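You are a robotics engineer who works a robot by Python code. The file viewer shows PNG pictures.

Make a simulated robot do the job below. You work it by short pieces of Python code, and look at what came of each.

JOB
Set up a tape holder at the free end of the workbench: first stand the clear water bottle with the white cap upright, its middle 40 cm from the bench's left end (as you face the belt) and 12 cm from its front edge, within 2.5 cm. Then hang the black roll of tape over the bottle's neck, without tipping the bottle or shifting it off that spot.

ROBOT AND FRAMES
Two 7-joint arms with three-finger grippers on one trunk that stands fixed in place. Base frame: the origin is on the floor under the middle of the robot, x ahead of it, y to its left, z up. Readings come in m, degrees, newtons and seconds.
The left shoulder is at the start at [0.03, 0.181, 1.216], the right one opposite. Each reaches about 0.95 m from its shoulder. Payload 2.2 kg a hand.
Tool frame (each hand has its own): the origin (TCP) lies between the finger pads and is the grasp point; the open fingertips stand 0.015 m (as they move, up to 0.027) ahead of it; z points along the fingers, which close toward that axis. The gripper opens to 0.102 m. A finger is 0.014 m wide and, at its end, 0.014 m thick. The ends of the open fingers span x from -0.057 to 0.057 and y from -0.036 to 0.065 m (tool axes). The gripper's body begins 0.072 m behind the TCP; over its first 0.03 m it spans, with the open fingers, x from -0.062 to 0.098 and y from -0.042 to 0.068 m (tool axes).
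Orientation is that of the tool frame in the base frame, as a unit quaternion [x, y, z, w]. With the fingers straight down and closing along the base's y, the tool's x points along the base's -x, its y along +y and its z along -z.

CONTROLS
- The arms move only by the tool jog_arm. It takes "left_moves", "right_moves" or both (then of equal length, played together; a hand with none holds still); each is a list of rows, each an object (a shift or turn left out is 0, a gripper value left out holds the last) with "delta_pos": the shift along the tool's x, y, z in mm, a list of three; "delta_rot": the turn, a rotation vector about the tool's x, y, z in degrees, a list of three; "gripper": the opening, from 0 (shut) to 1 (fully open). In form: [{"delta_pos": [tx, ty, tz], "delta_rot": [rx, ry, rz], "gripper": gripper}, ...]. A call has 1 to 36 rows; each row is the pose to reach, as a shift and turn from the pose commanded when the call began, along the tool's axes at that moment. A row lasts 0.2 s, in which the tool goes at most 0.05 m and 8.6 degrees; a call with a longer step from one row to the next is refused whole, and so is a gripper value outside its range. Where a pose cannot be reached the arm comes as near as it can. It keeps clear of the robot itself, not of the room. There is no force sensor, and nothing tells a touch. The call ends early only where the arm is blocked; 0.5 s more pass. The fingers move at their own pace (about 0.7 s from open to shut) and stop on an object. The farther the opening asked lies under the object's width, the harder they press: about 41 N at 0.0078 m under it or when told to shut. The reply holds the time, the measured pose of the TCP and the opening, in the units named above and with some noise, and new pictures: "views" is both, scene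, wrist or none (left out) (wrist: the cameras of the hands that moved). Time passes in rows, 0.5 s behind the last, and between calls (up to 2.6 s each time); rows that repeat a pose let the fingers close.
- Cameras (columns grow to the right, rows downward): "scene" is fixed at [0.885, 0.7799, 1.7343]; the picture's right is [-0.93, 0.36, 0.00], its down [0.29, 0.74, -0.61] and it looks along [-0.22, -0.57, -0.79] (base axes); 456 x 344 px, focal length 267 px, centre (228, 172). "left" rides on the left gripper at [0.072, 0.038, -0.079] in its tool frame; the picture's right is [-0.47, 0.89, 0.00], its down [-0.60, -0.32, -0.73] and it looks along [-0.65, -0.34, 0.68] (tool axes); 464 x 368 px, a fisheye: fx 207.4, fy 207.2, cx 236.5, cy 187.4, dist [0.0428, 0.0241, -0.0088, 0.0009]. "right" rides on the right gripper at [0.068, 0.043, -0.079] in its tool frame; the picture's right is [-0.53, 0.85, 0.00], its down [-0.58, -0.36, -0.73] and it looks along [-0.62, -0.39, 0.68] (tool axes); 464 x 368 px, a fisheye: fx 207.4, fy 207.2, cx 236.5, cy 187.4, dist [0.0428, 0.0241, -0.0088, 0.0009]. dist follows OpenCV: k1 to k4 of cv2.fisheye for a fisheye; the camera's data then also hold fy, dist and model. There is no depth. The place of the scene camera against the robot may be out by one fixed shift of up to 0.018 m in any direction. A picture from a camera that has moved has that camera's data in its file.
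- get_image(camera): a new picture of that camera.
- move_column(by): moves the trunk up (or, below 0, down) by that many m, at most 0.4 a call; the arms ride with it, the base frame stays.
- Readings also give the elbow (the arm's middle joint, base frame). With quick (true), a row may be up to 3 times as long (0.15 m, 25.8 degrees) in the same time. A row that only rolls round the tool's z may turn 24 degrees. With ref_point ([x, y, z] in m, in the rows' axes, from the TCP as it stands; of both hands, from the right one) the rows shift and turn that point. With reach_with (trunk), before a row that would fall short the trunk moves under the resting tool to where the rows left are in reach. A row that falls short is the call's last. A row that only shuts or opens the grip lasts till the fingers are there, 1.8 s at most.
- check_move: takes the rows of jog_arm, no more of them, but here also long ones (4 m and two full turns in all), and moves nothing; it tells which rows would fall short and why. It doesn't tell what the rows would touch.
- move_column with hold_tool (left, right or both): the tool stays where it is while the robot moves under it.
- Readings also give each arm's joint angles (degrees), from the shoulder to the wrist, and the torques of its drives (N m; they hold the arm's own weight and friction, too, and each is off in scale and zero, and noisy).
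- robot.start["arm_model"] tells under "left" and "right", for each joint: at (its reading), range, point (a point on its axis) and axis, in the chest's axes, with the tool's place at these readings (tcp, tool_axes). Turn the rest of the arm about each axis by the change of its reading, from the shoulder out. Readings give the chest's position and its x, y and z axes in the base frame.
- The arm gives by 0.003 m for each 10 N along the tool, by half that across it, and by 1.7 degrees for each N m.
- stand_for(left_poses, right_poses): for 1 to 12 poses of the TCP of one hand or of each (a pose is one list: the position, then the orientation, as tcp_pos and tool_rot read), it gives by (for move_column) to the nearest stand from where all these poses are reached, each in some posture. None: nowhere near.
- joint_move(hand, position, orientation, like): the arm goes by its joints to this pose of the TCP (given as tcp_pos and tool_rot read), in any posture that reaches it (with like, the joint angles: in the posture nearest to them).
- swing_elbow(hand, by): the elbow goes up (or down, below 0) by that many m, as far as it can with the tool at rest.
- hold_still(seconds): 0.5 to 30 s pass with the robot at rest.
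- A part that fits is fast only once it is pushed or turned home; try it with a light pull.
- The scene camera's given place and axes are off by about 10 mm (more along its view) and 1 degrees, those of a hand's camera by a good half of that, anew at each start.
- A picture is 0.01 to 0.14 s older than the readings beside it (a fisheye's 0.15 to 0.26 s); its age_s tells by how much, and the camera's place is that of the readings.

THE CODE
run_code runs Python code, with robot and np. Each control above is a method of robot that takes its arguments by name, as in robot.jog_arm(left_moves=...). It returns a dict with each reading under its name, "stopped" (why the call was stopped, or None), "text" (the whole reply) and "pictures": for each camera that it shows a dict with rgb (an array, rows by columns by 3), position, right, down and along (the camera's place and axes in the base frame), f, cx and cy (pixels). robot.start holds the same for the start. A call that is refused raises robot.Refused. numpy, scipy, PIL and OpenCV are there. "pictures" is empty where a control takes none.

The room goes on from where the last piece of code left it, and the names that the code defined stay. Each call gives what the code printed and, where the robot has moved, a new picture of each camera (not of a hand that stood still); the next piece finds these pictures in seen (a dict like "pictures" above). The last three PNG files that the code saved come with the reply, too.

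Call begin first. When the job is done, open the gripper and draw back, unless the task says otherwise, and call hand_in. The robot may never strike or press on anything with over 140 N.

Request:
begin()

```text
The code runs in /workdir/runs/start0.
time: 0.0
left_tcp_pos: [0.6396, 0.2454, 1.2133]
left_tool_rot: [0.0, 1.0, 0.0, -0.001]
left_opening: 0.1
left_joint angles: [-1.7, 39.2, -3.3, 66.5, -20.4, 78.9, 5.9]
left_joint torques: [-7.25, -19.68, -11.98, -6.55, 0.04, 0.31, -0.1]
left_elbow: [0.2877, 0.2686, 1.4785]
right_tcp_pos: [0.5958, -0.3216, 1.1482]
right_tool_rot: [0.0, 1.0, 0.0, -0.001]
right_opening: 0.0996
right_joint angles: [7.5, 27.8, 9.5, 74.0, -21.6, 67.4, 0.6]
right_joint torques: [-8.0, -21.37, -15.12, -6.88, 0.11, 0.15, 0.06]
right_elbow: [0.2616, -0.3121, 1.4774]
trunk travel left (down, up): [-0.3, 0.24]
chest position: [0.0045, 0.0008, 1.2145]
chest axes: [[1.0, -0.0002, -0.0038], [0.0002, 1.0, 0.0003], [0.0038, -0.0003, 1.0]]
at 0 s; pictures: scene, right, left
```

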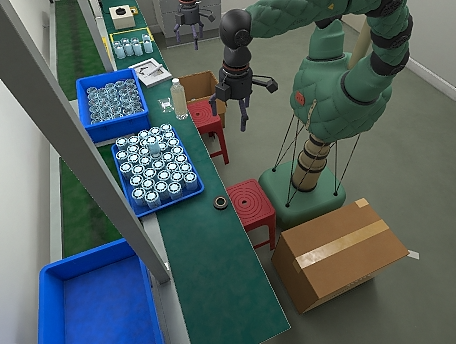

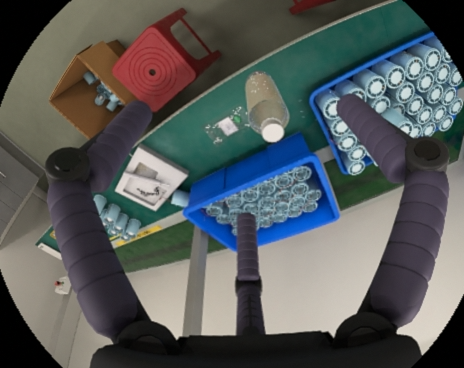

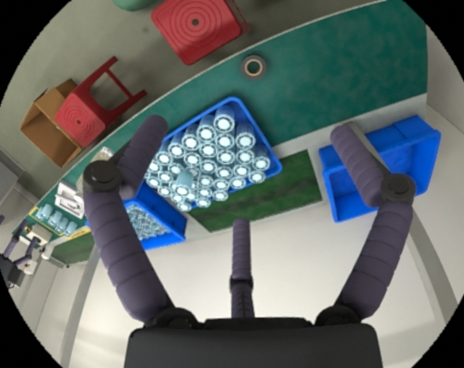

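```python
import cv2, json
from PIL import Image
s=robot.start
print([k for k in s.keys()])
for k,p in s['pictures'].items():
    print(k,{a:(b if a!='rgb' else b.shape) for a,b in p.items()})
    Image.fromarray(p['rgb']).resize((p['rgb'].shape[1]*3,p['rgb'].shape[0]*3),Image.LANCZOS).save(f'{k}0.png')
print(s['arm_model'])
```

```text
['stopped', 'text', 'time', 'left_tcp_pos', 'left_tool_rot', 'left_opening', 'left_joint angles', 'left_joint torques', 'left_elbow', 'right_tcp_pos', 'right_tool_rot', 'right_opening', 'right_joint angles', 'right_joint torques', 'right_elbow', 'trunk travel left (down, up)', 'chest position', 'chest axes', 'pictures', 'arm_model']
scene {'position': array([0.885 , 0.7799, 1.7343]), 'right': array([-0.9324,  0.3615,  0.    ]), 'down': array([ 0.2872,  0.7408, -0.6072]), 'along': array([-0.2195, -0.5661, -0.7945]), 'f': 267.1, 'cx': 228.0, 'cy': 172.0, 'age_s': 0.114, 'rgb': (344, 456, 3)}
right {'position': array([ 0.5296, -0.2764,  1.2277]), 'right': array([ 0.5343,  0.8454, -0.0013]), 'down': array([ 0.5777, -0.3639,  0.7306]), 'along': array([ 0.6171, -0.3911, -0.6828]), 'f': 207.4, 'cx': 236.5, 'cy': 187.4, 'fy': 207.2, 'dist': array([ 0.0428,  0.0241, -0.0088,  0.0009]), 'model': 'fisheye', 'age_s': 0.213, 'rgb': (368, 464, 3)}
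left {'position': array([0.567 , 0.2848, 1.2915]), 'right': array([0.4648, 0.8854, 0.    ]), 'down': array([ 0.605 , -0.3176,  0.7302]), 'along': array([ 0.6465, -0.3394, -0.6832]), 'f': 207.4, 'cx': 236.5, 'cy': 187.4, 'fy': 207.2, 'dist': array([ 0.0428,  0.0241, -0.0088,  0.0009]), 'model': 'fisheye', 'age_s': 0.213, 'rgb': (368, 464, 3)}
{'left': {'at': [-1.71, 39.21, -3.34, 66.46, -20.45, 78.85, 5.88], 'range': [[-129.0, 129.0], [-84.0, 118.0], [-26.0, 95.0], [2.0, 147.0], [-164.0, 164.0], [-115.0, 115.0], [-172.0, 172.0]], 'point': [[0.026, 0.1241, -0.1559], [0.0254, 0.1816, 0.0014], [0.1432, 0.228, 0.1393], [0.2832, 0.2685, 0.2628], [0.3992, 0.2699, 0.2771], [0.6289, 0.2462, 0.2332], [0.6293, 0.2462, 0.1632]], 'axis': [[-0.0035, 0.3431, 0.9393], [0.0312, 0.9389, -0.3429], [0.0312, 0.9389, -0.3429], [0.0312, 0.9389, -0.3429], [-0.9772, 0.1007, 0.1869], [0.1026, 0.9947, 0.0003], [-0.0065, 0.0004, 1.0]], 'slides': [False, False, False, False, False, False, False], 'tcp': [0.6304, 0.2461, 0.0047], 'tool_axes': [[-1.0, 0.0001, -0.0065], [0.0001, 1.0, -0.0004], [0.0065, -0.0004, -1.0]]}, 'right': {'at': [7.55, 27.76, 9.48, 73.97, -21.58, 67.4, 0.57], 'range': [[-129.0, 129.0], [-84.0, 118.0], [-26.0, 95.0], [2.0, 147.0], [-164.0, 164.0], [-115.0, 115.0], [-172.0, 172.0]], 'point': [[0.026, -0.1235, -0.1559], [0.0254, -0.1809, 0.0015], [0.1113, -0.2485, 0.1535], [0.2531, -0.3094, 0.266], [0.369, -0.3222, 0.2569], [0.5866, -0.3201, 0.168], [0.587, -0.3202, 0.098]], 'axis': [[0.0035, 0.3427, -0.9395], [0.1301, 0.9313, 0.3402], [0.1301, 0.9313, 0.3402], [0.1301, 0.9313, 0.3402], [0.9257, 0.0089, -0.3783], [-0.0097, 1.0, -0.0004], [0.0066, -0.0003, -1.0]], 'slides': [False, False, False, False, False, False, False], 'tcp': [0.5881, -0.3202, -0.0605], 'tool_axes': [[-1.0, 0.0003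, -0.0066], [0.0003, 1.0, -0.0003], [0.0066, -0.0003, -1.0]]}}
at 0 s; pictures: scene0.png, right0.png, left0.png
```

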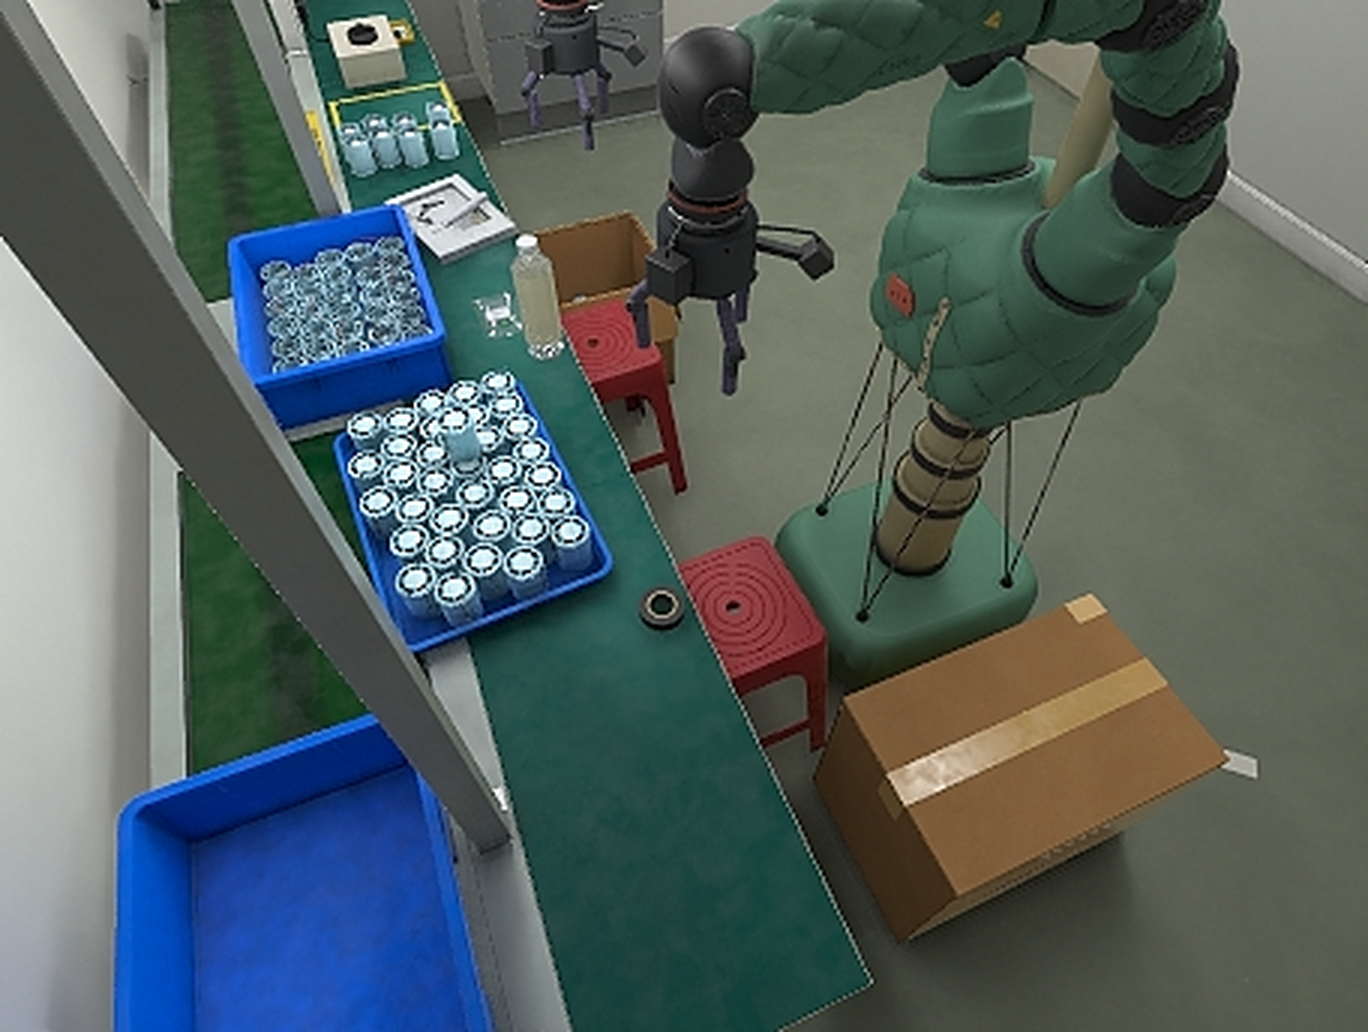

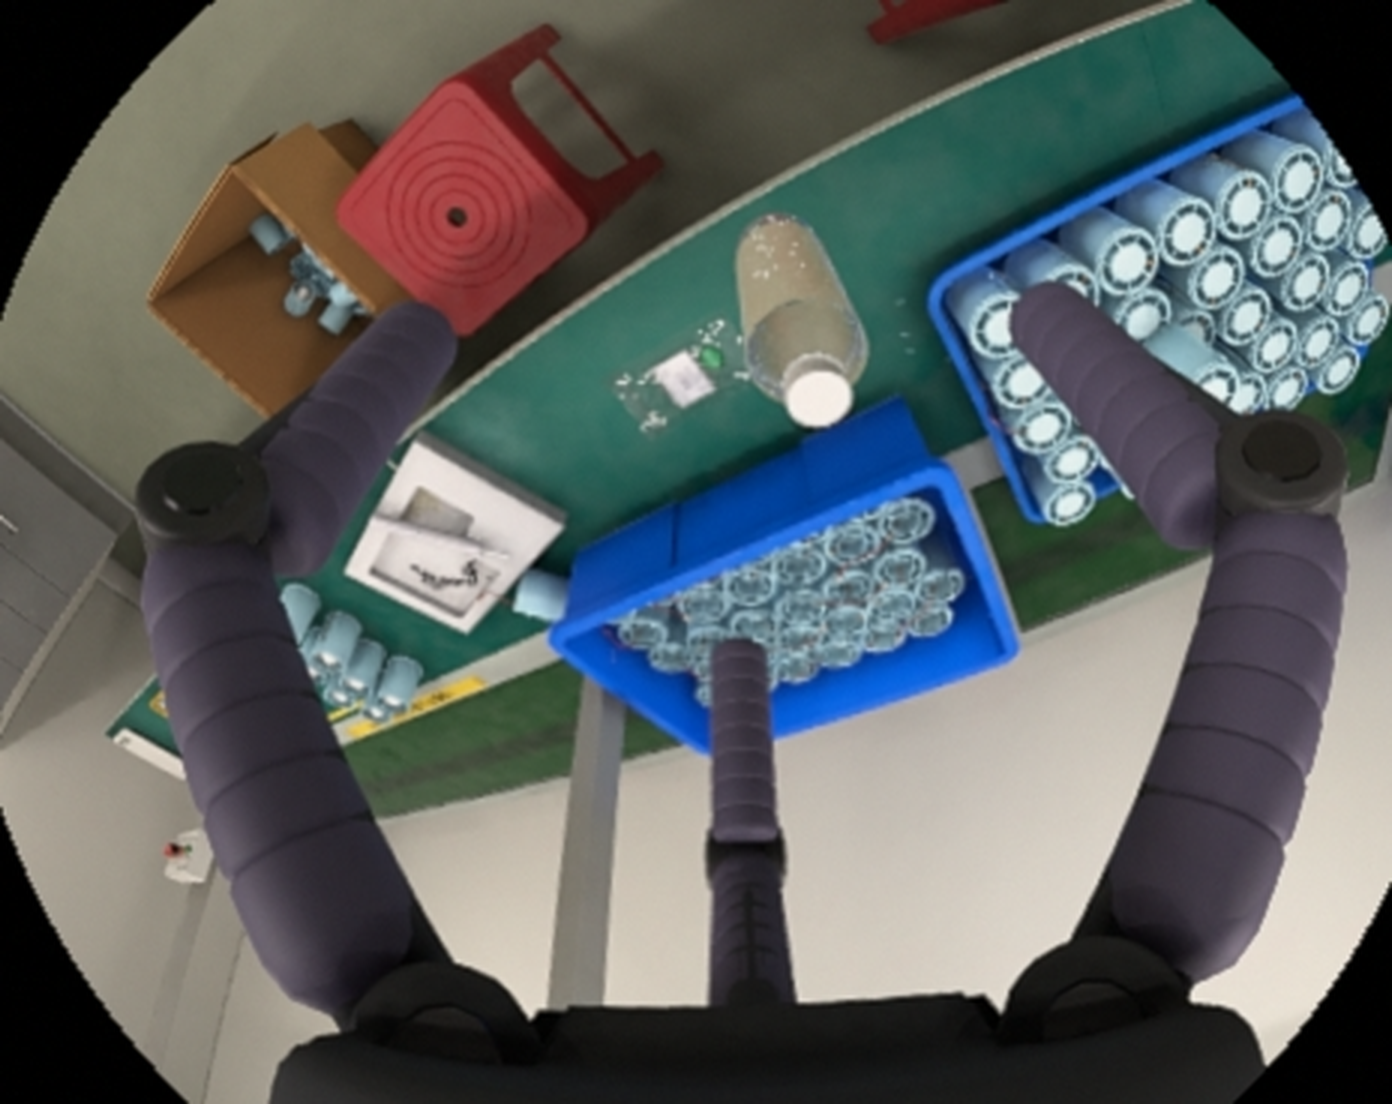

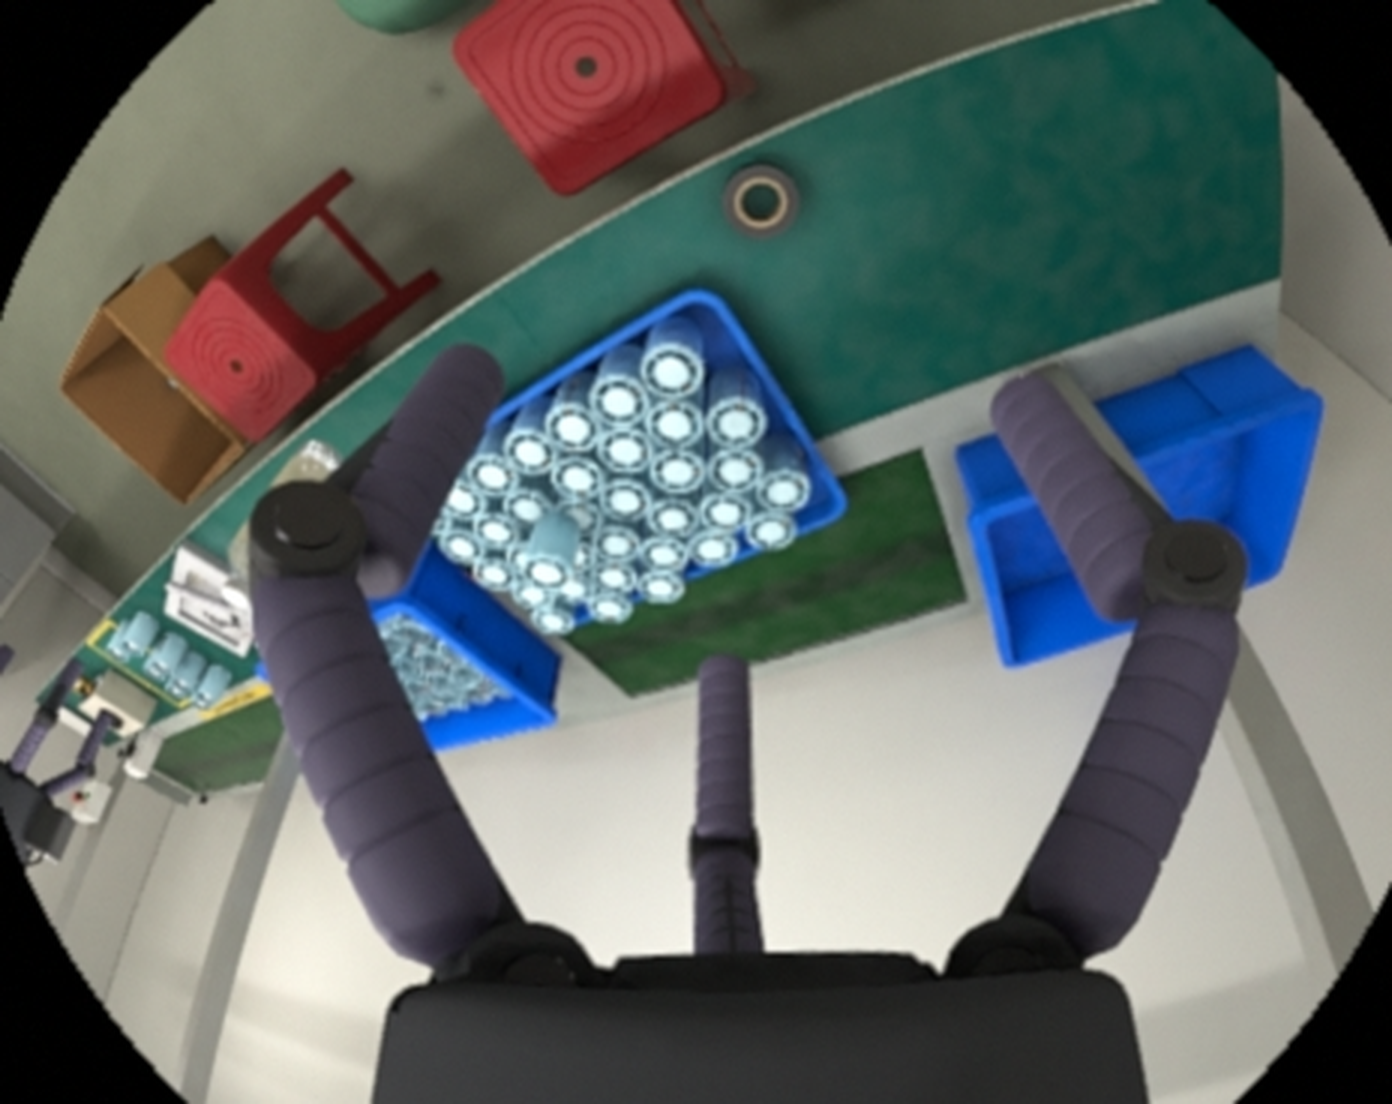

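```python
from scipy.spatial.transform import Rotation as Rot
from scipy.optimize import least_squares
np.set_printoptions(precision=4,suppress=True)
def camR(p): return np.array([p['right'],p['down'],p['along']]).T
def ray(p,u,v):
    x=(u-p['cx'])/p['f']; y=(v-p['cy'])/p.get('fy',p['f'])
    if p.get('model')=='fisheye':
        k=p['dist']; td=np.hypot(x,y); t=td
        for _ in range(20):
            f=t*(1+k[0]*t**2+k[1]*t**4+k[2]*t**6+k[3]*t**8)-td
            df=1+3*k[0]*t**2+5*k[1]*t**4+7*k[2]*t**6+9*k[3]*t**8
            t-=f/df
        d=np.array([np.sin(t)*x/max(td,1e-9),np.sin(t)*y/max(td,1e-9),np.cos(t)])
    else: d=np.array([x,y,1.])
    d=camR(p)@d
    return np.array(p['position']),d/np.linalg.norm(d)
def proj(p,X):
    X=np.asarray(X,float); c=(X-p['position'])@camR(p)
    if p.get('model')=='fisheye':
        k=p['dist']; r=np.hypot(c[...,0],c[...,1]); t=np.arctan2(r,c[...,2])
        td=t*(1+k[0]*t**2+k[1]*t**4+k[2]*t**6+k[3]*t**8)
        x=td*c[...,0]/np.maximum(r,1e-12); y=td*c[...,1]/np.maximum(r,1e-12)
    else: x=c[...,0]/c[...,2]; y=c[...,1]/c[...,2]
    return np.stack([p['cx']+p['f']*x,p['cy']+p.get('fy',p['f'])*y],-1)
def onz(p,u,v,z):
    o,d=ray(p,u,v); return o+d*(z-o[2])/d[2]
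def tri(obs):
    A=np.zeros((3,3));b=np.zeros(3);rs=[ray(*o) for o in obs]
    for o,d in rs:
        M=np.eye(3)-np.outer(d,d);A+=M;b+=M@o
    X=np.linalg.solve(A,b)
    return X,[float(np.linalg.norm(np.cross(X-o,d))) for o,d in rs]
def crop(p,box,sc,name,grid=True):
    im=p['rgb'] if isinstance(p,dict) else p
    x0,y0,x1,y1=box
    c=cv2.resize(np.ascontiguousarray(im[y0:y1,x0:x1]),None,fx=sc,fy=sc,interpolation=cv2.INTER_CUBIC)
    if grid:
        st=10 if sc>=5 else 20
        for x in range((x0//st+1)*st,x1,st):
            X=int((x-x0+.5)*sc); cv2.line(c,(X,0),(X,8),(255,255,0),1); cv2.putText(c,str(x),(X-12,20),0,.38,(255,255,0),1)
        for y in range((y0//st+1)*st,y1,st):
            Y=int((y-y0+.5)*sc); cv2.line(c,(0,Y),(8,Y),(255,255,0),1); cv2.putText(c,str(y),(10,Y+4),0,.38,(255,255,0),1)
    if name: Image.fromarray(c).save(name)
    return c
P0=s['pictures']
t3=lambda u,v:(u/3-1/3,v/3-1/3)
print('tape',tri([(P0['scene'],*t3(661,604)),(P0['left'],*t3(761,202))]))
print('cap',tri([(P0['scene'],*t3(527,241)),(P0['right'],*t3(818,397))]))
print('tray corner',tri([(P0['scene'],*t3(609,568)),(P0['left'],*t3(703,293))]))
print('stool hole',tri([(P0['scene'],*t3(733,606)),(P0['left'],*t3(586,67))]))
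print('stool2 hole',tri([(P0['scene'],*t3(592,343)),(P0['left'],*t3(236,367)),(P0['right'],*t3(457,217))]))
for z in (0.72,0.75,0.78):
    print(z,'corner',onz(P0['scene'],*t3(873,982),z),'edge',onz(P0['scene'],*t3(680,570),z),onz(P0['scene'],*t3(570,345),z), 'left cam edge',onz(P0['left'],*t3(750,140),z),onz(P0['left'],*t3(1150,3),z),onz(P0['left'],*t3(1281,278),z),onz(P0['left'],*t3(1278,80),z))
```

```text
tape (array([0.7029, 0.2536, 0.8055]), [0.01275378618444299, 0.012753786184443205])
cap (array([ 0.7008, -0.3258,  0.991 ]), [0.02209823462948803, 0.02209823462948791])
tray corner (array([0.7508, 0.1764, 0.8057]), [0.014343866589233211, 0.014343866589233095])
stool hole (array([0.5403, 0.149 , 0.5459]), [0.010943173846177462, 0.01094317384617743])
stool2 hole (array([ 0.5408, -0.6491,  0.4649]), [0.03334087754087727, 0.024240425602426032, 0.016946007787539474])
0.72 corner [0.6448 0.7344 0.72  ] edge [0.6484 0.1488 0.72  ] [ 0.66   -0.4067  0.72  ] left cam edge [0.6602 0.2735 0.72  ] [0.6656 0.6532 0.72  ] [0.9895 0.7906 0.72  ] [0.764  0.7884 0.72  ]
0.75 corner [0.6519 0.7358 0.75  ] edge [0.6554 0.1674 0.75  ] [ 0.6667 -0.3716  0.75  ] left cam edge [0.6553 0.2741 0.75  ] [0.6604 0.6338 0.75  ] [0.9673 0.7641 0.75  ] [0.7536 0.762  0.75  ]
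0.78 corner [0.659  0.7371 0.78  ] edge [0.6624 0.1861 0.78  ] [ 0.6733 -0.3365  0.78  ] left cam edge [0.6504 0.2747 0.78  ] [0.6553 0.6145 0.78  ] [0.9451 0.7375 0.78  ] [0.7433 0.7356 0.78  ]
at 0 s; pictures: none, as the robot has not moved
```

```python
ST=dict(robot.start)
def upd(r):
    for k,v in r.items():
        if k not in('pictures','text'): ST[k]=v
    return r
def pose(h): return np.array(ST[h+'_tcp_pos']),Rot.from_quat(ST[h+'_tool_rot'])
CMD={h:pose(h) for h in('left','right')}
def mkrows(h,wps,step=0.03,ang=6.,grip=None,start=None):
    p0,R0=start or CMD[h]; rows=[]; pa,Ra=p0,R0
    for pb,Rb in wps:
        pb=np.array(pb,float); Rb=Ra if Rb is None else Rb
        rv=(Ra.inv()*Rb).as_rotvec()
        n=max(1,int(np.ceil(max(np.linalg.norm(pb-pa)/step,np.degrees(np.linalg.norm(rv))/ang))))
        for i in range(1,n+1):
            p=pa+(pb-pa)*i/n; R=Ra*Rot.from_rotvec(rv*i/n)
            row={'delta_pos':[float(x) for x in R0.inv().apply(p-p0)*1000],'delta_rot':[float(x) for x in (R0.inv()*R).as_rotvec(degrees=True)]}
            if grip is not None: row['gripper']=grip
            rows.append(row)
        pa,Ra=pb,Rb
    return rows,(pa,Ra)
def Rtool(z,y):
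    z=np.array(z,float);z/=np.linalg.norm(z);y=np.array(y,float);y=y-z*(y@z);y/=np.linalg.norm(y)
    return Rot.from_matrix(np.array([np.cross(y,z),y,z]).T)
DOWN=Rtool([0,0,-1],[0,1,0])
def tilted(az,t,roll=0):
    # fingers lean by t degrees from straight down toward azimuth az; roll about base z first
    a=np.radians(az); ax=np.array([np.sin(a),-np.cos(a),0])
    return Rot.from_rotvec(ax*np.radians(t))*Rot.from_euler('z',roll,degrees=True)*DOWN
print(tilted(0,20).apply([0,0,1]))
def pl(p,R): return [float(x) for x in p]+[float(x) for x in R.as_quat()]
for h,p,az in(('left',[0.775,0.34,0.96],12),('right',[0.775,0.34,0.96],35),('left',[0.71,-0.32,0.96],-36),('right',[0.71,-0.32,0.96],-12),('left',[0.70,0.26,0.79],7),('left',[0.70,0.0,0.96],-15),('right',[0.70,0.0,0.96],15)):
    for t in (0,10,20,30,45,60,75,90):
        r=robot.stand_for(**{h+'_poses':[pl(p,tilted(az,t))]})
        print(h,p,t,r['text'][:150].replace('\n',' | '))
        if r.get('by') is not None: break
```

```text
[ 0.342   0.     -0.9397]
left [0.775, 0.34, 0.96] 0 by: None
left [0.775, 0.34, 0.96] 10 by: None
left [0.775, 0.34, 0.96] 20 by: 0.0
right [0.775, 0.34, 0.96] 0 by: None
right [0.775, 0.34, 0.96] 10 by: None
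right [0.775, 0.34, 0.96] 20 by: None
right [0.775, 0.34, 0.96] 30 by: None
right [0.775, 0.34, 0.96] 45 by: None
right [0.775, 0.34, 0.96] 60 by: None
right [0.775, 0.34, 0.96] 75 by: None
right [0.775, 0.34, 0.96] 90 by: None
left [0.71, -0.32, 0.96] 0 by: None
left [0.71, -0.32, 0.96] 10 by: None
left [0.71, -0.32, 0.96] 20 by: None
left [0.71, -0.32, 0.96] 30 by: None
left [0.71, -0.32, 0.96] 45 by: None
left [0.71, -0.32, 0.96] 60 by: -0.2
right [0.71, -0.32, 0.96] 0 by: None
right [0.71, -0.32, 0.96] 10 by: 0.0
left [0.7, 0.26, 0.79] 0 by: -0.2
left [0.7, 0.0, 0.96] 0 by: None
left [0.7, 0.0, 0.96] 10 by: 0.0
right [0.7, 0.0, 0.96] 0 by: None
right [0.7, 0.0, 0.96] 10 by: 0.0
at 0 s; pictures: scene
```

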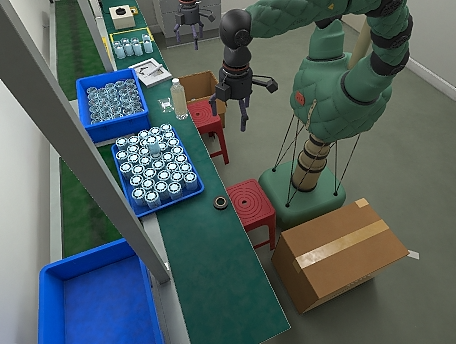

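```python
VIEWS={'left':[P0['left']],'right':[P0['right']]}
def go(h,wps,step=0.03,ang=6.,grip=None,check=True,hold=0,verbose=True):
    if isinstance(wps,tuple): wps=[wps]
    rows,end=mkrows(h,wps,step,ang,grip)
    rows+= [rows[-1]]*hold
    assert len(rows)<=36,len(rows)
    if check:
        c=robot.check_move(**{h+'_moves':rows})
        if 'short' in c['text'] and 'no row' not in c['text'].lower() and 'none' not in c['text'].lower()[:60]:
            print('CHECK:',c['text']); return None
    r=upd(robot.jog_arm(**{h+'_moves':rows}))
    p,R=pose(h); ep=np.linalg.norm(p-end[0]); er=np.degrees((R.inv()*end[1]).magnitude())
    if r['stopped'] or ep>0.01 or er>3:
        print('!!',r['stopped'],r['text']); CMD[h]=(p,R)
    else: CMD[h]=end
    if verbose: print(h,'at',p,'err mm',(p-end[0])*1000,'deg %.2f'%er,'open',ST[h+'_opening'])
    return r
def snap(h,keep=True):
    r=robot.get_image(camera=h); p=r['pictures'][h]
    if keep and h in VIEWS: VIEWS[h].append(p)
    return p
rows,_=mkrows('left',[([0.60,0.40,1.10],DOWN)])
print(robot.check_move(left_moves=rows))
rows,_=mkrows('left',[([0.9,0.40,1.10],DOWN)])
print(robot.check_move(left_moves=rows))
```

```text
{'stopped': None, 'text': 'every row is in reach', 'every row is in reach': '', 'pictures': {}}
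{'stopped': None, 'text': 'left hand would fall short: row 4, 5, 6, 7, 8, 9, 10, 11 (row 4: the arm is stretched; short by 0.014 m and 0.0 degrees; no clear posture reaches the last pose from here; with reach_with the robot looks for a place from which the rows are in reach)', 'left hand would fall short': 'row 4, 5, 6, 7, 8, 9, 10, 11 (row 4: the arm is stretched; short by 0.014 m and 0.0 degrees; no clear posture reaches the last pose from here; with reach_with the robot looks for a place from which the rows are in reach)', 'pictures': {}}
at 0 s; pictures: scene
```

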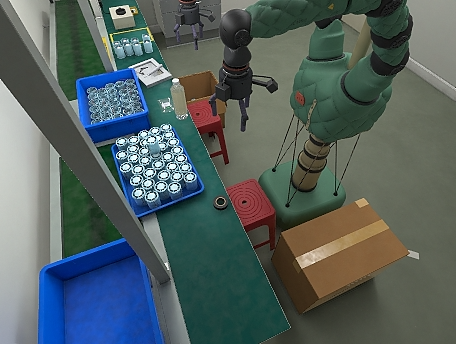

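```python
def go(h,wps,step=0.03,ang=6.,grip=None,check=True,hold=0,verbose=True):
    if isinstance(wps,tuple): wps=[wps]
    rows,end=mkrows(h,wps,step,ang,grip)
    rows+= [rows[-1]]*hold
    assert len(rows)<=36,len(rows)
    if check:
        c=robot.check_move(**{h+'_moves':rows})
        if not c['text'].startswith('every row is in reach'):
            print('CHECK:',c['text']); return None
    r=upd(robot.jog_arm(**{h+'_moves':rows}))
    p,R=pose(h); ep=np.linalg.norm(p-end[0]); er=np.degrees((R.inv()*end[1]).magnitude())
    if r['stopped'] or ep>0.01 or er>3:
        print('!!',r['stopped'],r['text']); CMD[h]=(p,R)
    else: CMD[h]=end
    if verbose: print(h,'at',p,'err mm',(p-end[0])*1000,'deg %.2f'%er,'open',ST[h+'_opening'])
    return r
def sheet(ps,name,sc=1.5,cols=3):
    ims=[cv2.resize(p['rgb'] if isinstance(p,dict) else p,None,fx=sc,fy=sc,interpolation=cv2.INTER_CUBIC) for p in ps]
    while len(ims)%cols: ims.append(np.zeros_like(ims[0]))
    Image.fromarray(np.vstack([np.hstack(ims[i:i+cols]) for i in range(0,len(ims),cols)])).save(name)
for p,R in (([0.55,0.25,1.08],tilted(0,0,28)),([0.56,0.48,1.05],tilted(0,0,28)),([0.52,0.62,1.05],tilted(0,0,50)),([0.58,0.50,1.05],tilted(0,0,-20))):
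    if go('left',(p,R),hold=2): snap('left')
sheet(VIEWS['left'][1:],'l.png',1.5,2)
```

```text
left at [0.5477 0.2508 1.0811] err mm [-2.3  0.8  1.1] deg 0.25 open 0.1
left at [0.5573 0.4827 1.0523] err mm [-2.7  2.7  2.3] deg 0.25 open 0.1
left at [0.5184 0.6223 1.0509] err mm [-1.6  2.3  0.9] deg 0.36 open 0.1
left at [0.5797 0.5022 1.0504] err mm [-0.3  2.2  0.4] deg 0.33 open 0.1
at 10 s; pictures: scene, left, l.png
```

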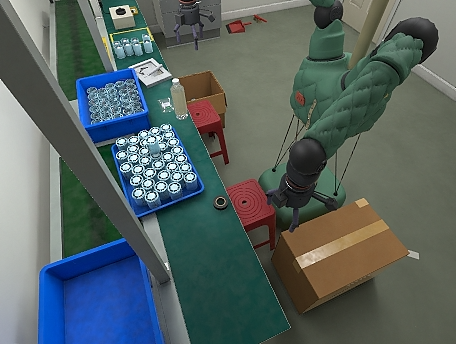

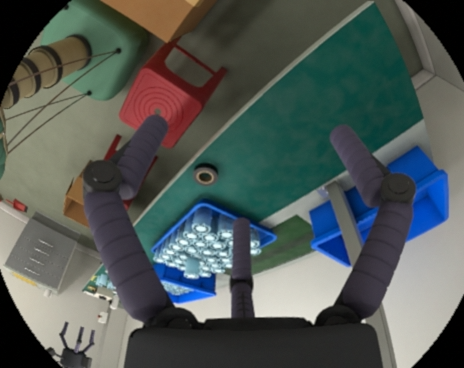

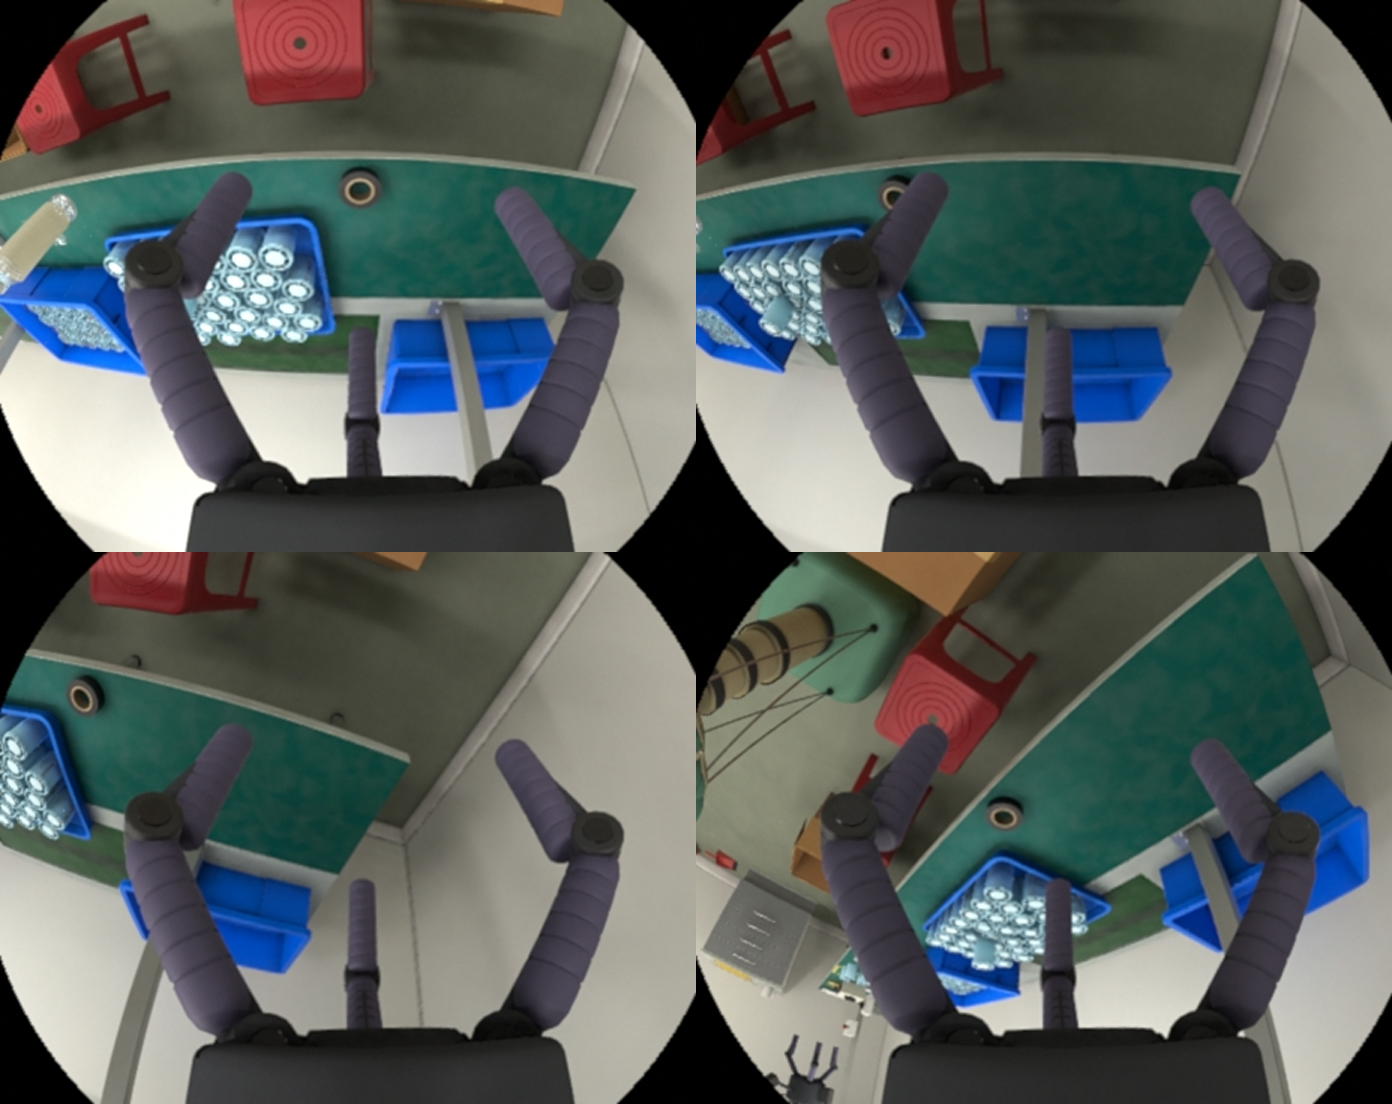

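```python
n=len(VIEWS['left'])
for p,R in (([0.62,0.30,1.0],tilted(0,0,-45)),([0.62,0.15,1.0],tilted(0,0,90)),([0.60,0.25,0.96],tilted(0,0,28)),([0.52,0.0,1.06],tilted(0,0,-10))):
    if go('left',(p,R),hold=2): snap('left')
go('left',([0.55,0.25,1.1],DOWN))
sheet(VIEWS['left'][n:],'l.png',1.5,2)
for p,R in (([0.55,-0.32,1.08],tilted(0,0,32)),([0.55,-0.48,1.08],tilted(0,0,70)),([0.55,-0.18,1.08],tilted(0,0,-10)),([0.57,-0.32,1.0],tilted(0,35,32))):
    if go('right',(p,R),hold=2): snap('right')
sheet(VIEWS['right'][1:],'r.png',1.5,2)
```

```text
left at [0.6185 0.3003 1.0018] err mm [-1.5  0.3  1.8] deg 0.33 open 0.1
left at [0.6184 0.1497 1.0009] err mm [-1.6 -0.3  0.9] deg 0.18 open 0.1
left at [0.5987 0.2515 0.9603] err mm [-1.3  1.5  0.3] deg 0.16 open 0.1
left at [ 0.5199 -0.0012  1.0607] err mm [-0.1 -1.2  0.7] deg 0.29 open 0.1
left at [0.55   0.2488 1.1011] err mm [ 0.  -1.2  1.1] deg 0.43 open 0.1
right at [ 0.5509 -0.3181  1.0822] err mm [0.9 1.9 2.2] deg 0.06 open 0.0996
right at [ 0.5507 -0.4818  1.0817] err mm [ 0.7 -1.8  1.7] deg 0.23 open 0.0996
right at [ 0.5486 -0.1787  1.0822] err mm [-1.4  1.3  2.2] deg 0.15 open 0.0996
right at [ 0.5702 -0.3184  1.0011] err mm [0.2 1.6 1.1] deg 0.36 open 0.0996
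at 38 s; pictures: scene, right, left, l.png, r.png
```

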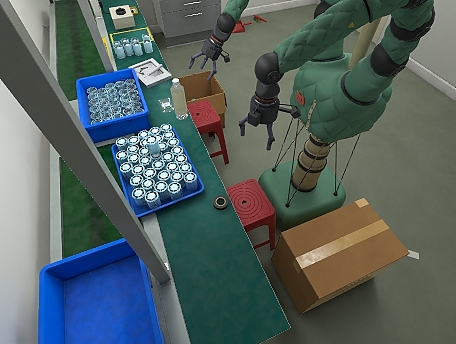

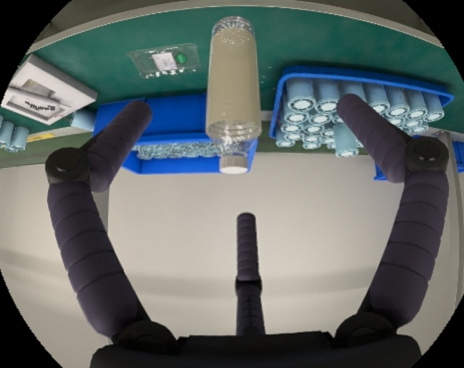

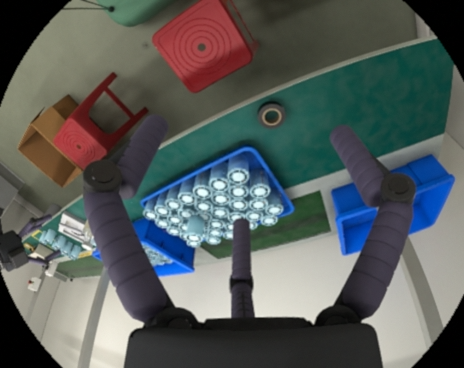

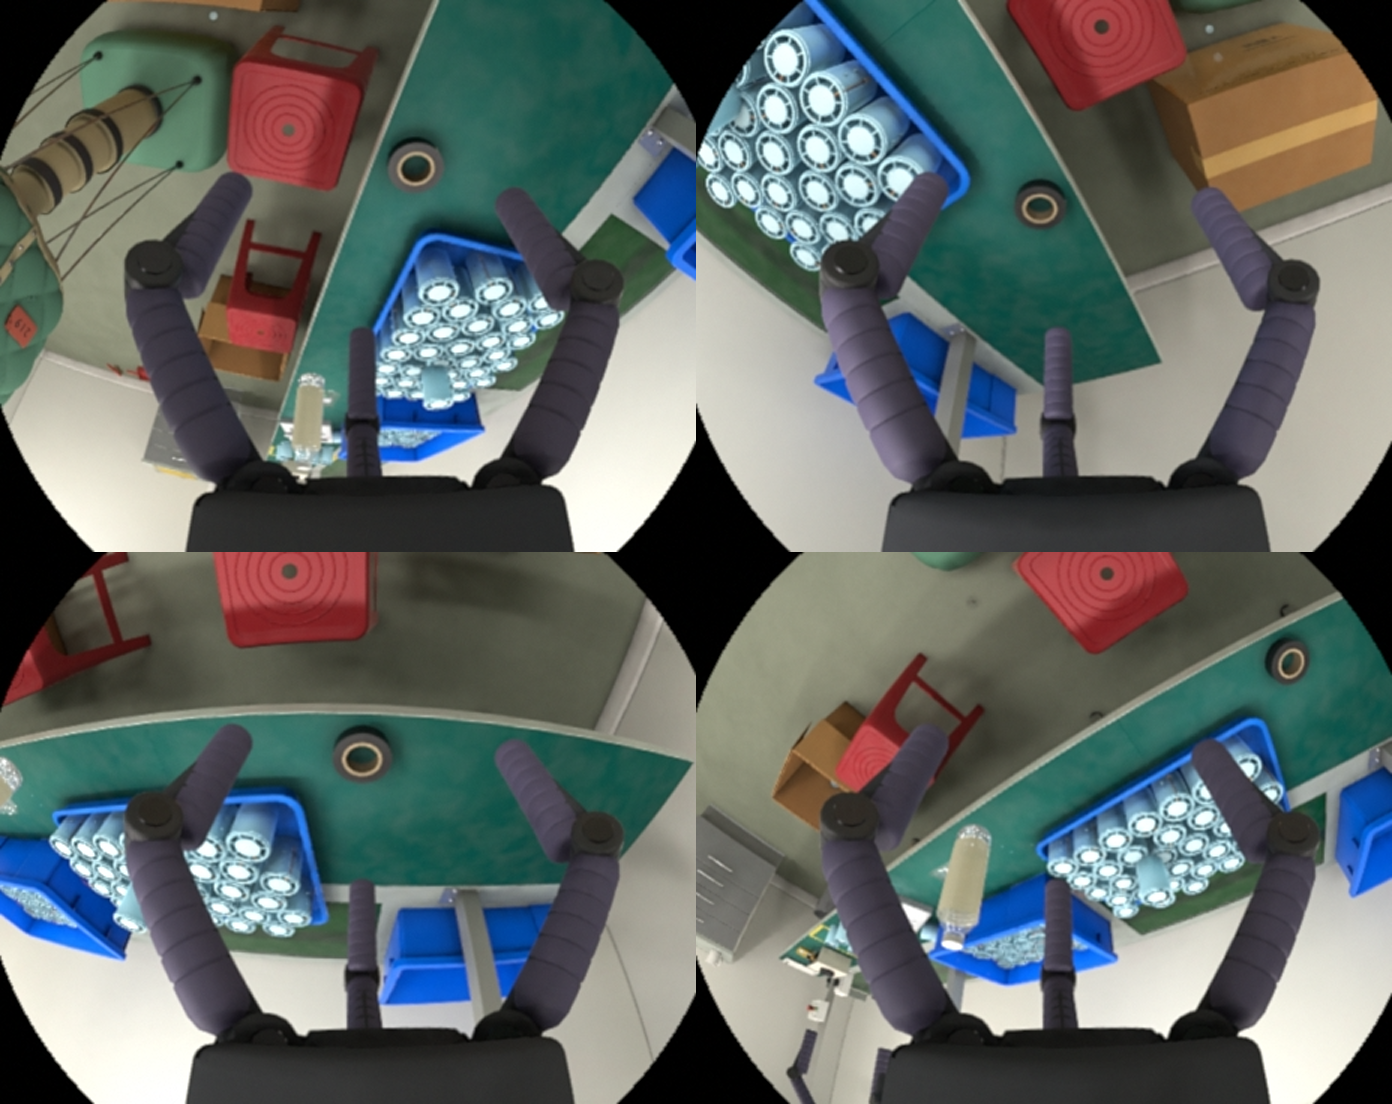

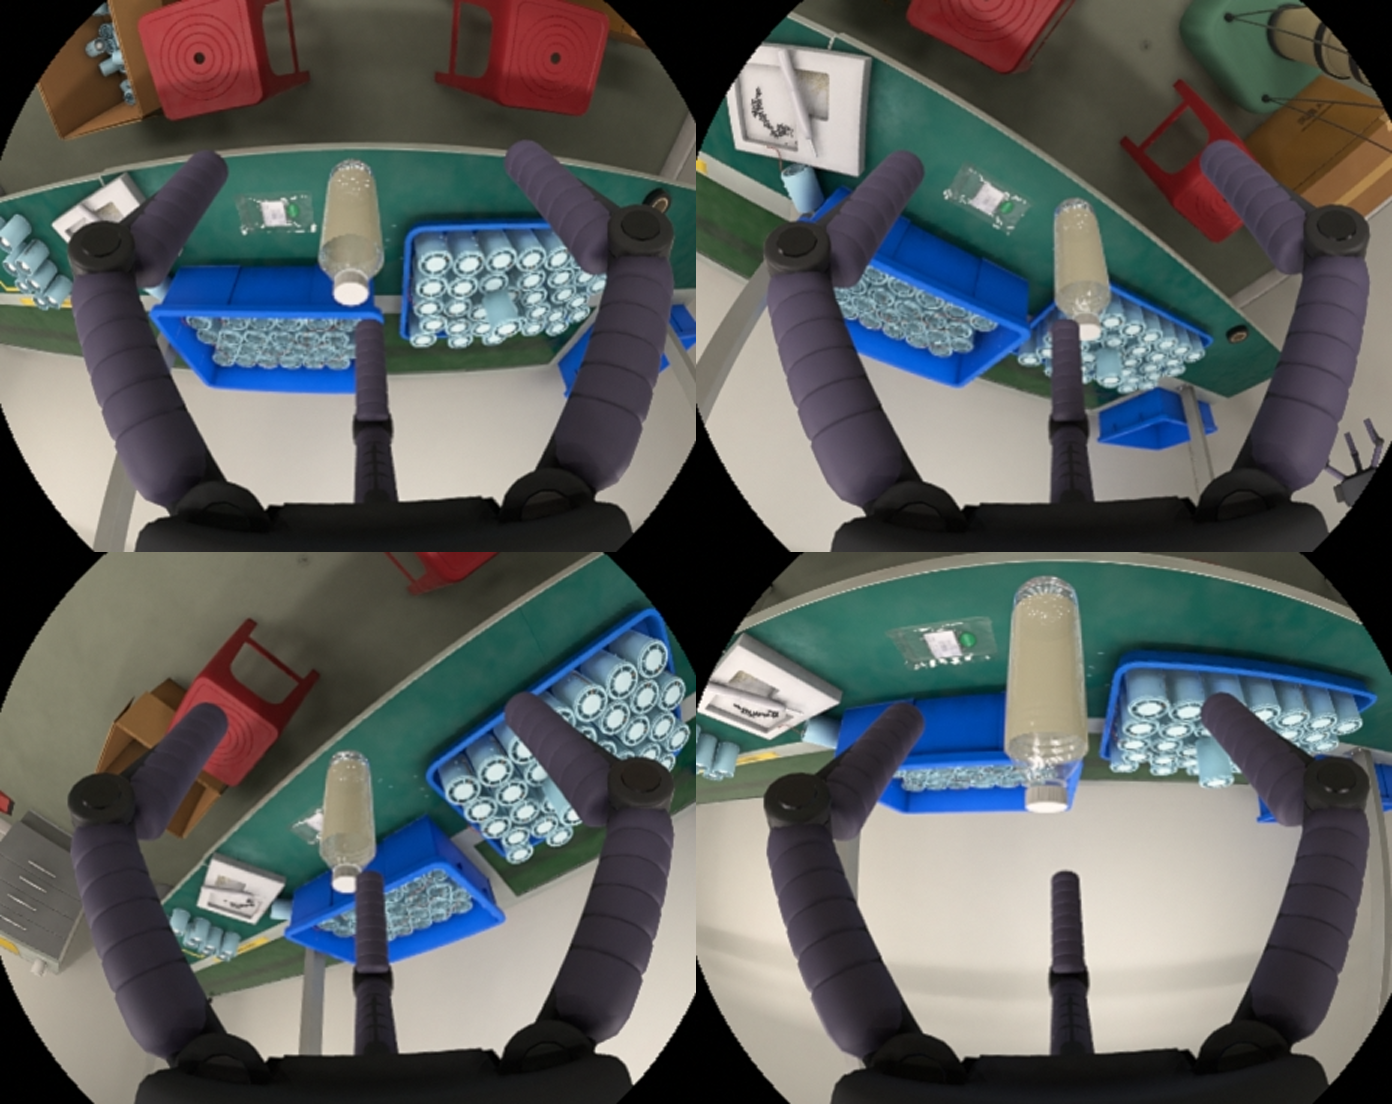

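```python
VIEWS['left'].append(seen['left'])
def sh(U,V): return ((U%696+.5)/1.5-.5,(V%552+.5)/1.5-.5)
OBS=[]
def add(h,i,**kw):
    for k,v in kw.items(): OBS.append((h,i,k,np.array(v,float),1.0))
add('left',0,tape=t3(761,202),stool=t3(586,67),stool2=t3(236,367),BL=t3(1281,278))
add('left',1,tape=sh(361,189),stool=sh(300,43),FL=sh(635,189),stool2=sh(38,108))
add('left',2,stool=sh(886,53),FL=sh(1241,175),BL=sh(1185,306))
add('left',3,tape=sh(82,699),FL=sh(410,762),BL=sh(339,874))
add('left',4,tape=sh(1005,816),stool=sh(932,720),FL=sh(1259,556),BL=sh(1332,729))
add('left',5,tape=sh(416,168),stool=sh(288,130))
add('left',6,tape=sh(1039,207),stool=sh(1101,27),FL=sh(1160,362),BL=sh(1040,391))
add('left',7,tape=sh(362,759),stool=sh(289,571),FL=sh(692,762))
add('left',8,tape=sh(1290,664),stool=sh(1107,574),cap=sh(953,943))
add('right',0,cap=t3(818,397),stool2=t3(457,217),dot=t3(710,356))
add('right',1,cap=sh(351,293),stool2=sh(199,58),stool=sh(555,58),dot=sh(293,210),tape=sh(660,205))
add('right',2,cap=sh(1086,330),dot=sh(1010,205),tape=sh(1238,336))
add('right',3,cap=sh(345,884))
add('right',4,cap=sh(1047,806),dot=sh(968,639))
VIEWS['scene']=[P0['scene']]
add('scene',0,tape=t3(661,606),cap=t3(527,241),stool=t3(733,606),stool2=t3(592,343),FL=t3(872,982))
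CAL={h:np.zeros(6) for h in VIEWS}
def fix(p,h,c=None,e=None):
    c=CAL[h] if c is None else c
    if e is not None: c=c+e
    R=camR(p); U,_,Vt=np.linalg.svd(R); R=U@Vt
    q=dict(p); q['position']=np.array(p['position'])+R@c[:3]
    R2=R@Rot.from_rotvec(c[3:]).as_matrix(); q['right'],q['down'],q['along']=R2.T
    return q
def BA(OBS,verbose=True):
    names=sorted({o[2] for o in OBS}); hs=list(CAL)
    vs=sorted({(o[0],o[1]) for o in OBS})
    X0=[tri([(fix(VIEWS[o[0]][o[1]],o[0]),*o[3]) for o in OBS if o[2]==n])[0] for n in names]
    x0=np.r_[np.concatenate([CAL[h] for h in hs]),np.zeros(6*len(vs)),np.ravel(X0)]
    nh=6*len(hs); nv=6*len(vs)
    grp={v:[o for o in OBS if (o[0],o[1])==v] for v in vs}
    idx={v:[names.index(o[2]) for o in grp[v]] for v in vs}; uv={v:np.array([o[3] for o in grp[v]]) for v in vs}; sg={v:np.array([o[4] for o in grp[v]]) for v in vs}
    def res(x):
        X=x[nh+nv:].reshape(-1,3); out=[]
        for j,v in enumerate(vs):
            c=x[6*hs.index(v[0]):][:6]; e=x[nh+6*j:][:6]
            q=fix(VIEWS[v[0]][v[1]],v[0],c,e)
            out.append(((proj(q,X[idx[v]])-uv[v])/sg[v][:,None]).ravel())
        for j,h in enumerate(hs):
            c=x[6*j:6*j+6]; out.append(c/np.r_[[0.015]*3,[0.02]*3] if h=='scene' else c/np.r_[[0.005]*3,[0.01]*3])
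        out.append((x[nh:nh+nv].reshape(-1,6)/np.r_[[0.0008]*3,[0.002]*3]).ravel())
        return np.concatenate(out)
    r=least_squares(res,x0,loss='soft_l1',f_scale=1.5,x_scale='jac')
    for j,h in enumerate(hs): CAL[h]=r.x[6*j:6*j+6]
    L=dict(zip(names,r.x[nh+nv:].reshape(-1,3)))
    cov=np.linalg.inv(r.jac.T@r.jac); sd=np.sqrt(np.diag(cov))
    if verbose:
        for j,h in enumerate(hs): print(h,CAL[h][:3]*1000,np.degrees(CAL[h][3:]),'sd',sd[6*j:6*j+3]*1000)
        for j,n in enumerate(names):
            if not n.startswith('d_'): print(n,L[n],'sd',sd[nh+nv+3*j:][:3]*1000)
        rr=r.fun[:2*len(OBS)]; print('rms',rr.std(),'max',abs(rr).max())
    return L,r
L,r=BA(OBS)
```

```text
left [-7.0312  0.2101 -3.7725] [ 0.1001 -0.2068 -0.5177] sd [1.9866 3.0018 2.7993]
right [-3.2197  3.0044 10.6037] [-0.0186 -0.194   0.1521] sd [2.8106 3.3661 3.4163]
scene [ 4.5357  6.2551 10.6287] [-0.7875  0.6743  0.7309] sd [ 9.6115 10.4792  6.8922]
BL [0.9605 0.7555 0.7469] sd [7.2562 4.3328 7.0593]
FL [0.6545 0.7532 0.747 ] sd [2.4665 2.8173 5.2074]
cap [ 0.6941 -0.3261  0.9697] sd [1.5157 2.0931 3.2541]
dot [ 0.7415 -0.4169  0.759 ] sd [3.4245 2.4342 5.7894]
stool [0.5163 0.1255 0.4469] sd [1.6971 1.8105 5.6274]
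stool2 [ 0.5308 -0.6586  0.4433] sd [ 3.7723  8.6026 11.6704]
tape [0.6959 0.251  0.7657] sd [1.2594 1.2854 3.8009]
rms 0.5814258756587458 max 2.9593759275907416
at 38 s; pictures: none, as the robot has not moved
```

```python
def discs(p):
    im=p['rgb'].astype(float); up=cv2.resize(im,None,fx=3,fy=3,interpolation=cv2.INTER_CUBIC)
    m=((up[...,0]>185)&(up[...,1]>205)&(up[...,2]>205)&(up[...,2]-up[...,0]>2)).astype(np.uint8)
    m=cv2.morphologyEx(m,cv2.MORPH_OPEN,cv2.getStructuringElement(cv2.MORPH_ELLIPSE,(9,9)))
    n,lab,st,ce=cv2.connectedComponentsWithStats(m); out=[]
    for i in range(1,n):
        a=st[i,4]
        if 120<a<3000:
            ys,xs=np.nonzero(lab==i); ev=np.linalg.eigvalsh(np.cov(xs,ys))
            if a/(4*np.pi*np.sqrt(ev[0]*ev[1]))>0.96 and ev[1]/ev[0]<4: out.append((ce[i]+.5)/3-.5)
    return out
D={(h,i):discs(p) for h in('left','right') for i,p in enumerate(VIEWS[h])}
print({k:len(v) for k,v in D.items()})
best=[]
for z in np.arange(0.80,0.88,0.005):
    pts={k:np.array([onz(fix(VIEWS[k[0]][k[1]],k[0]),*u,z) for u in v]) for k,v in D.items() if len(v)}
    ref=pts[('left',0)]; sc=0
    for k,v in pts.items():
        d=np.linalg.norm(v[:,None]-ref[None],axis=2).min(1); sc+=np.exp(-(d/0.006)**2).sum()
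    best.append((sc,z))
print(max(best)); z=max(best)[1]
pts=[(k,u,onz(fix(VIEWS[k[0]][k[1]],k[0]),*u,z)) for k,v in D.items() for u in v]
pts=[q for q in pts if 0.72<q[2][0]<1.1 and -0.3<q[2][1]<0.22]
from scipy.cluster.hierarchy import fclusterdata
cl=fclusterdata(np.array([q[2] for q in pts]),0.012,criterion='distance',method='average')
OBS2=list(OBS)
for c in set(cl):
    mem=[q for q,cc in zip(pts,cl) if cc==c]
    if len({q[0] for q in mem})==len(mem)>=4:
        for k,u,_ in mem: OBS2.append((k[0],k[1],f'd_{c}',u,0.4))
print(len(OBS2))
L,r=BA(OBS2)
print(np.array([v[2] for k,v in L.items() if k.startswith('d_')]))
```

```text
{('left', 0): 32, ('left', 1): 14, ('left', 2): 3, ('left', 3): 3, ('left', 4): 12, ('left', 5): 23, ('left', 6): 19, ('left', 7): 15, ('left', 8): 21, ('left', 9): 29, ('right', 0): 23, ('right', 1): 29, ('right', 2): 4, ('right', 3): 23, ('right', 4): 5}
(np.float64(182.14444960165346), np.float64(0.8200000000000001))
293
left [-3.6825 -0.7015 -3.5388] [ 0.1261 -0.4286 -0.56  ] sd [0.8839 1.9903 1.8497]
right [-4.3637  3.3711 14.4172] [0.0983 0.0712 0.1936] sd [1.768  2.2877 2.0348]
scene [3.5332 9.0923 7.7603] [-0.7261  0.7229  0.7578] sd [ 9.386  10.5118  6.6697]
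BL [0.9643 0.7585 0.7424] sd [7.2016 4.1895 6.5358]
FL [0.6555 0.756  0.7442] sd [2.1194 2.5976 4.0543]
cap [ 0.6947 -0.3261  0.9691] sd [1.4111 1.504  2.5695]
dot [ 0.7417 -0.4152  0.7606] sd [3.2446 1.9637 4.7792]
stool [0.5157 0.126  0.4454] sd [1.517  1.5703 4.4686]
stool2 [ 0.5317 -0.6532  0.4484] sd [2.8313 6.4816 9.0318]
tape [0.6963 0.2523 0.7639] sd [1.2175 1.1171 2.8973]
rms 1.3252262719305736 max 8.934998679383455
[0.8198 0.8177 0.8195 0.819  0.8187 0.8193 0.8203 0.8211 0.8194 0.82
 0.8203 0.8198 0.8202 0.8199 0.8199 0.8196 0.8231 0.8195 0.8193 0.8192
 0.8194 0.82   0.8194 0.8194 0.8195 0.8184 0.82   0.8213 0.82   0.8183
 0.8204 0.8189]
at 38 s; pictures: none, as the robot has not moved
```

```python
def prune(OBS,r,th=3.5):
    vs=sorted({(o[0],o[1]) for o in OBS}); order=[o for v in vs for o in OBS if (o[0],o[1])==v]
    e=np.linalg.norm(r.fun[:2*len(OBS)].reshape(-1,2),axis=1)
    keep=[o for o,ee in zip(order,e) if ee<th]
    print('dropped',[(o[0],o[1],o[2],round(ee,1)) for o,ee in zip(order,e) if ee>=th])
    cnt={}
    for o in keep: cnt[o[2]]=cnt.get(o[2],0)+1
    return [o for o in keep if cnt[o[2]]>=2]
OBS3=prune(OBS2,r,3); L,r=BA(OBS3)
crop(VIEWS['right'][4],(180,5,290,185),6,'b.png')
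crop(VIEWS['left'][7],(205,105,280,170),12,'t.png')
crop(VIEWS['left'][5],(240,75,315,140),12,'t2.png')
```

```text
dropped [('left', 5, 'd_7', np.float64(3.8)), ('left', 5, 'd_35', np.float64(7.6)), ('left', 6, 'BL', np.float64(3.7)), ('left', 6, 'd_6', np.float64(10.8)), ('left', 7, 'd_3', np.float64(3.0)), ('left', 7, 'd_14', np.float64(8.7)), ('left', 7, 'd_36', np.float64(4.9)), ('left', 7, 'd_37', np.float64(7.7)), ('left', 7, 'd_39', np.float64(9.8)), ('left', 7, 'd_42', np.float64(5.2)), ('left', 8, 'd_6', np.float64(8.4)), ('left', 8, 'd_12', np.float64(8.4)), ('left', 8, 'd_14', np.float64(7.8)), ('left', 8, 'd_23', np.float64(3.2)), ('left', 8, 'd_37', np.float64(9.3)), ('right', 3, 'd_5', np.float64(5.6)), ('right', 3, 'd_37', np.float64(5.8))]
left [-3.7257 -0.5834 -2.5109] [ 0.1696 -0.3973 -0.5788] sd [0.8746 1.9978 1.8344]
right [-3.6226  3.7806 14.0342] [0.1638 0.0165 0.1562] sd [1.7427 2.2853 2.0267]
scene [3.2425 8.9733 8.0619] [-0.7456  0.7282  0.7894] sd [ 9.3669 10.4836  6.637 ]
BL [0.9582 0.7558 0.7458] sd [7.2132 4.2196 6.8894]
FL [0.6559 0.7559 0.7435] sd [2.0923 2.5592 4.0365]
cap [ 0.6947 -0.3256  0.9692] sd [1.4214 1.4875 2.5734]
dot [ 0.7414 -0.415   0.7603] sd [3.2517 1.9568 4.7864]
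stool [0.516  0.1263 0.445 ] sd [1.5191 1.5647 4.4459]
stool2 [ 0.5313 -0.6544  0.4465] sd [2.7896 6.4391 8.9463]
tape [0.6966 0.2524 0.7637] sd [1.2172 1.1149 2.8943]
rms 0.5176073745482175 max 2.536887329593185
at 38 s; pictures: b.png, t.png, t2.png
```

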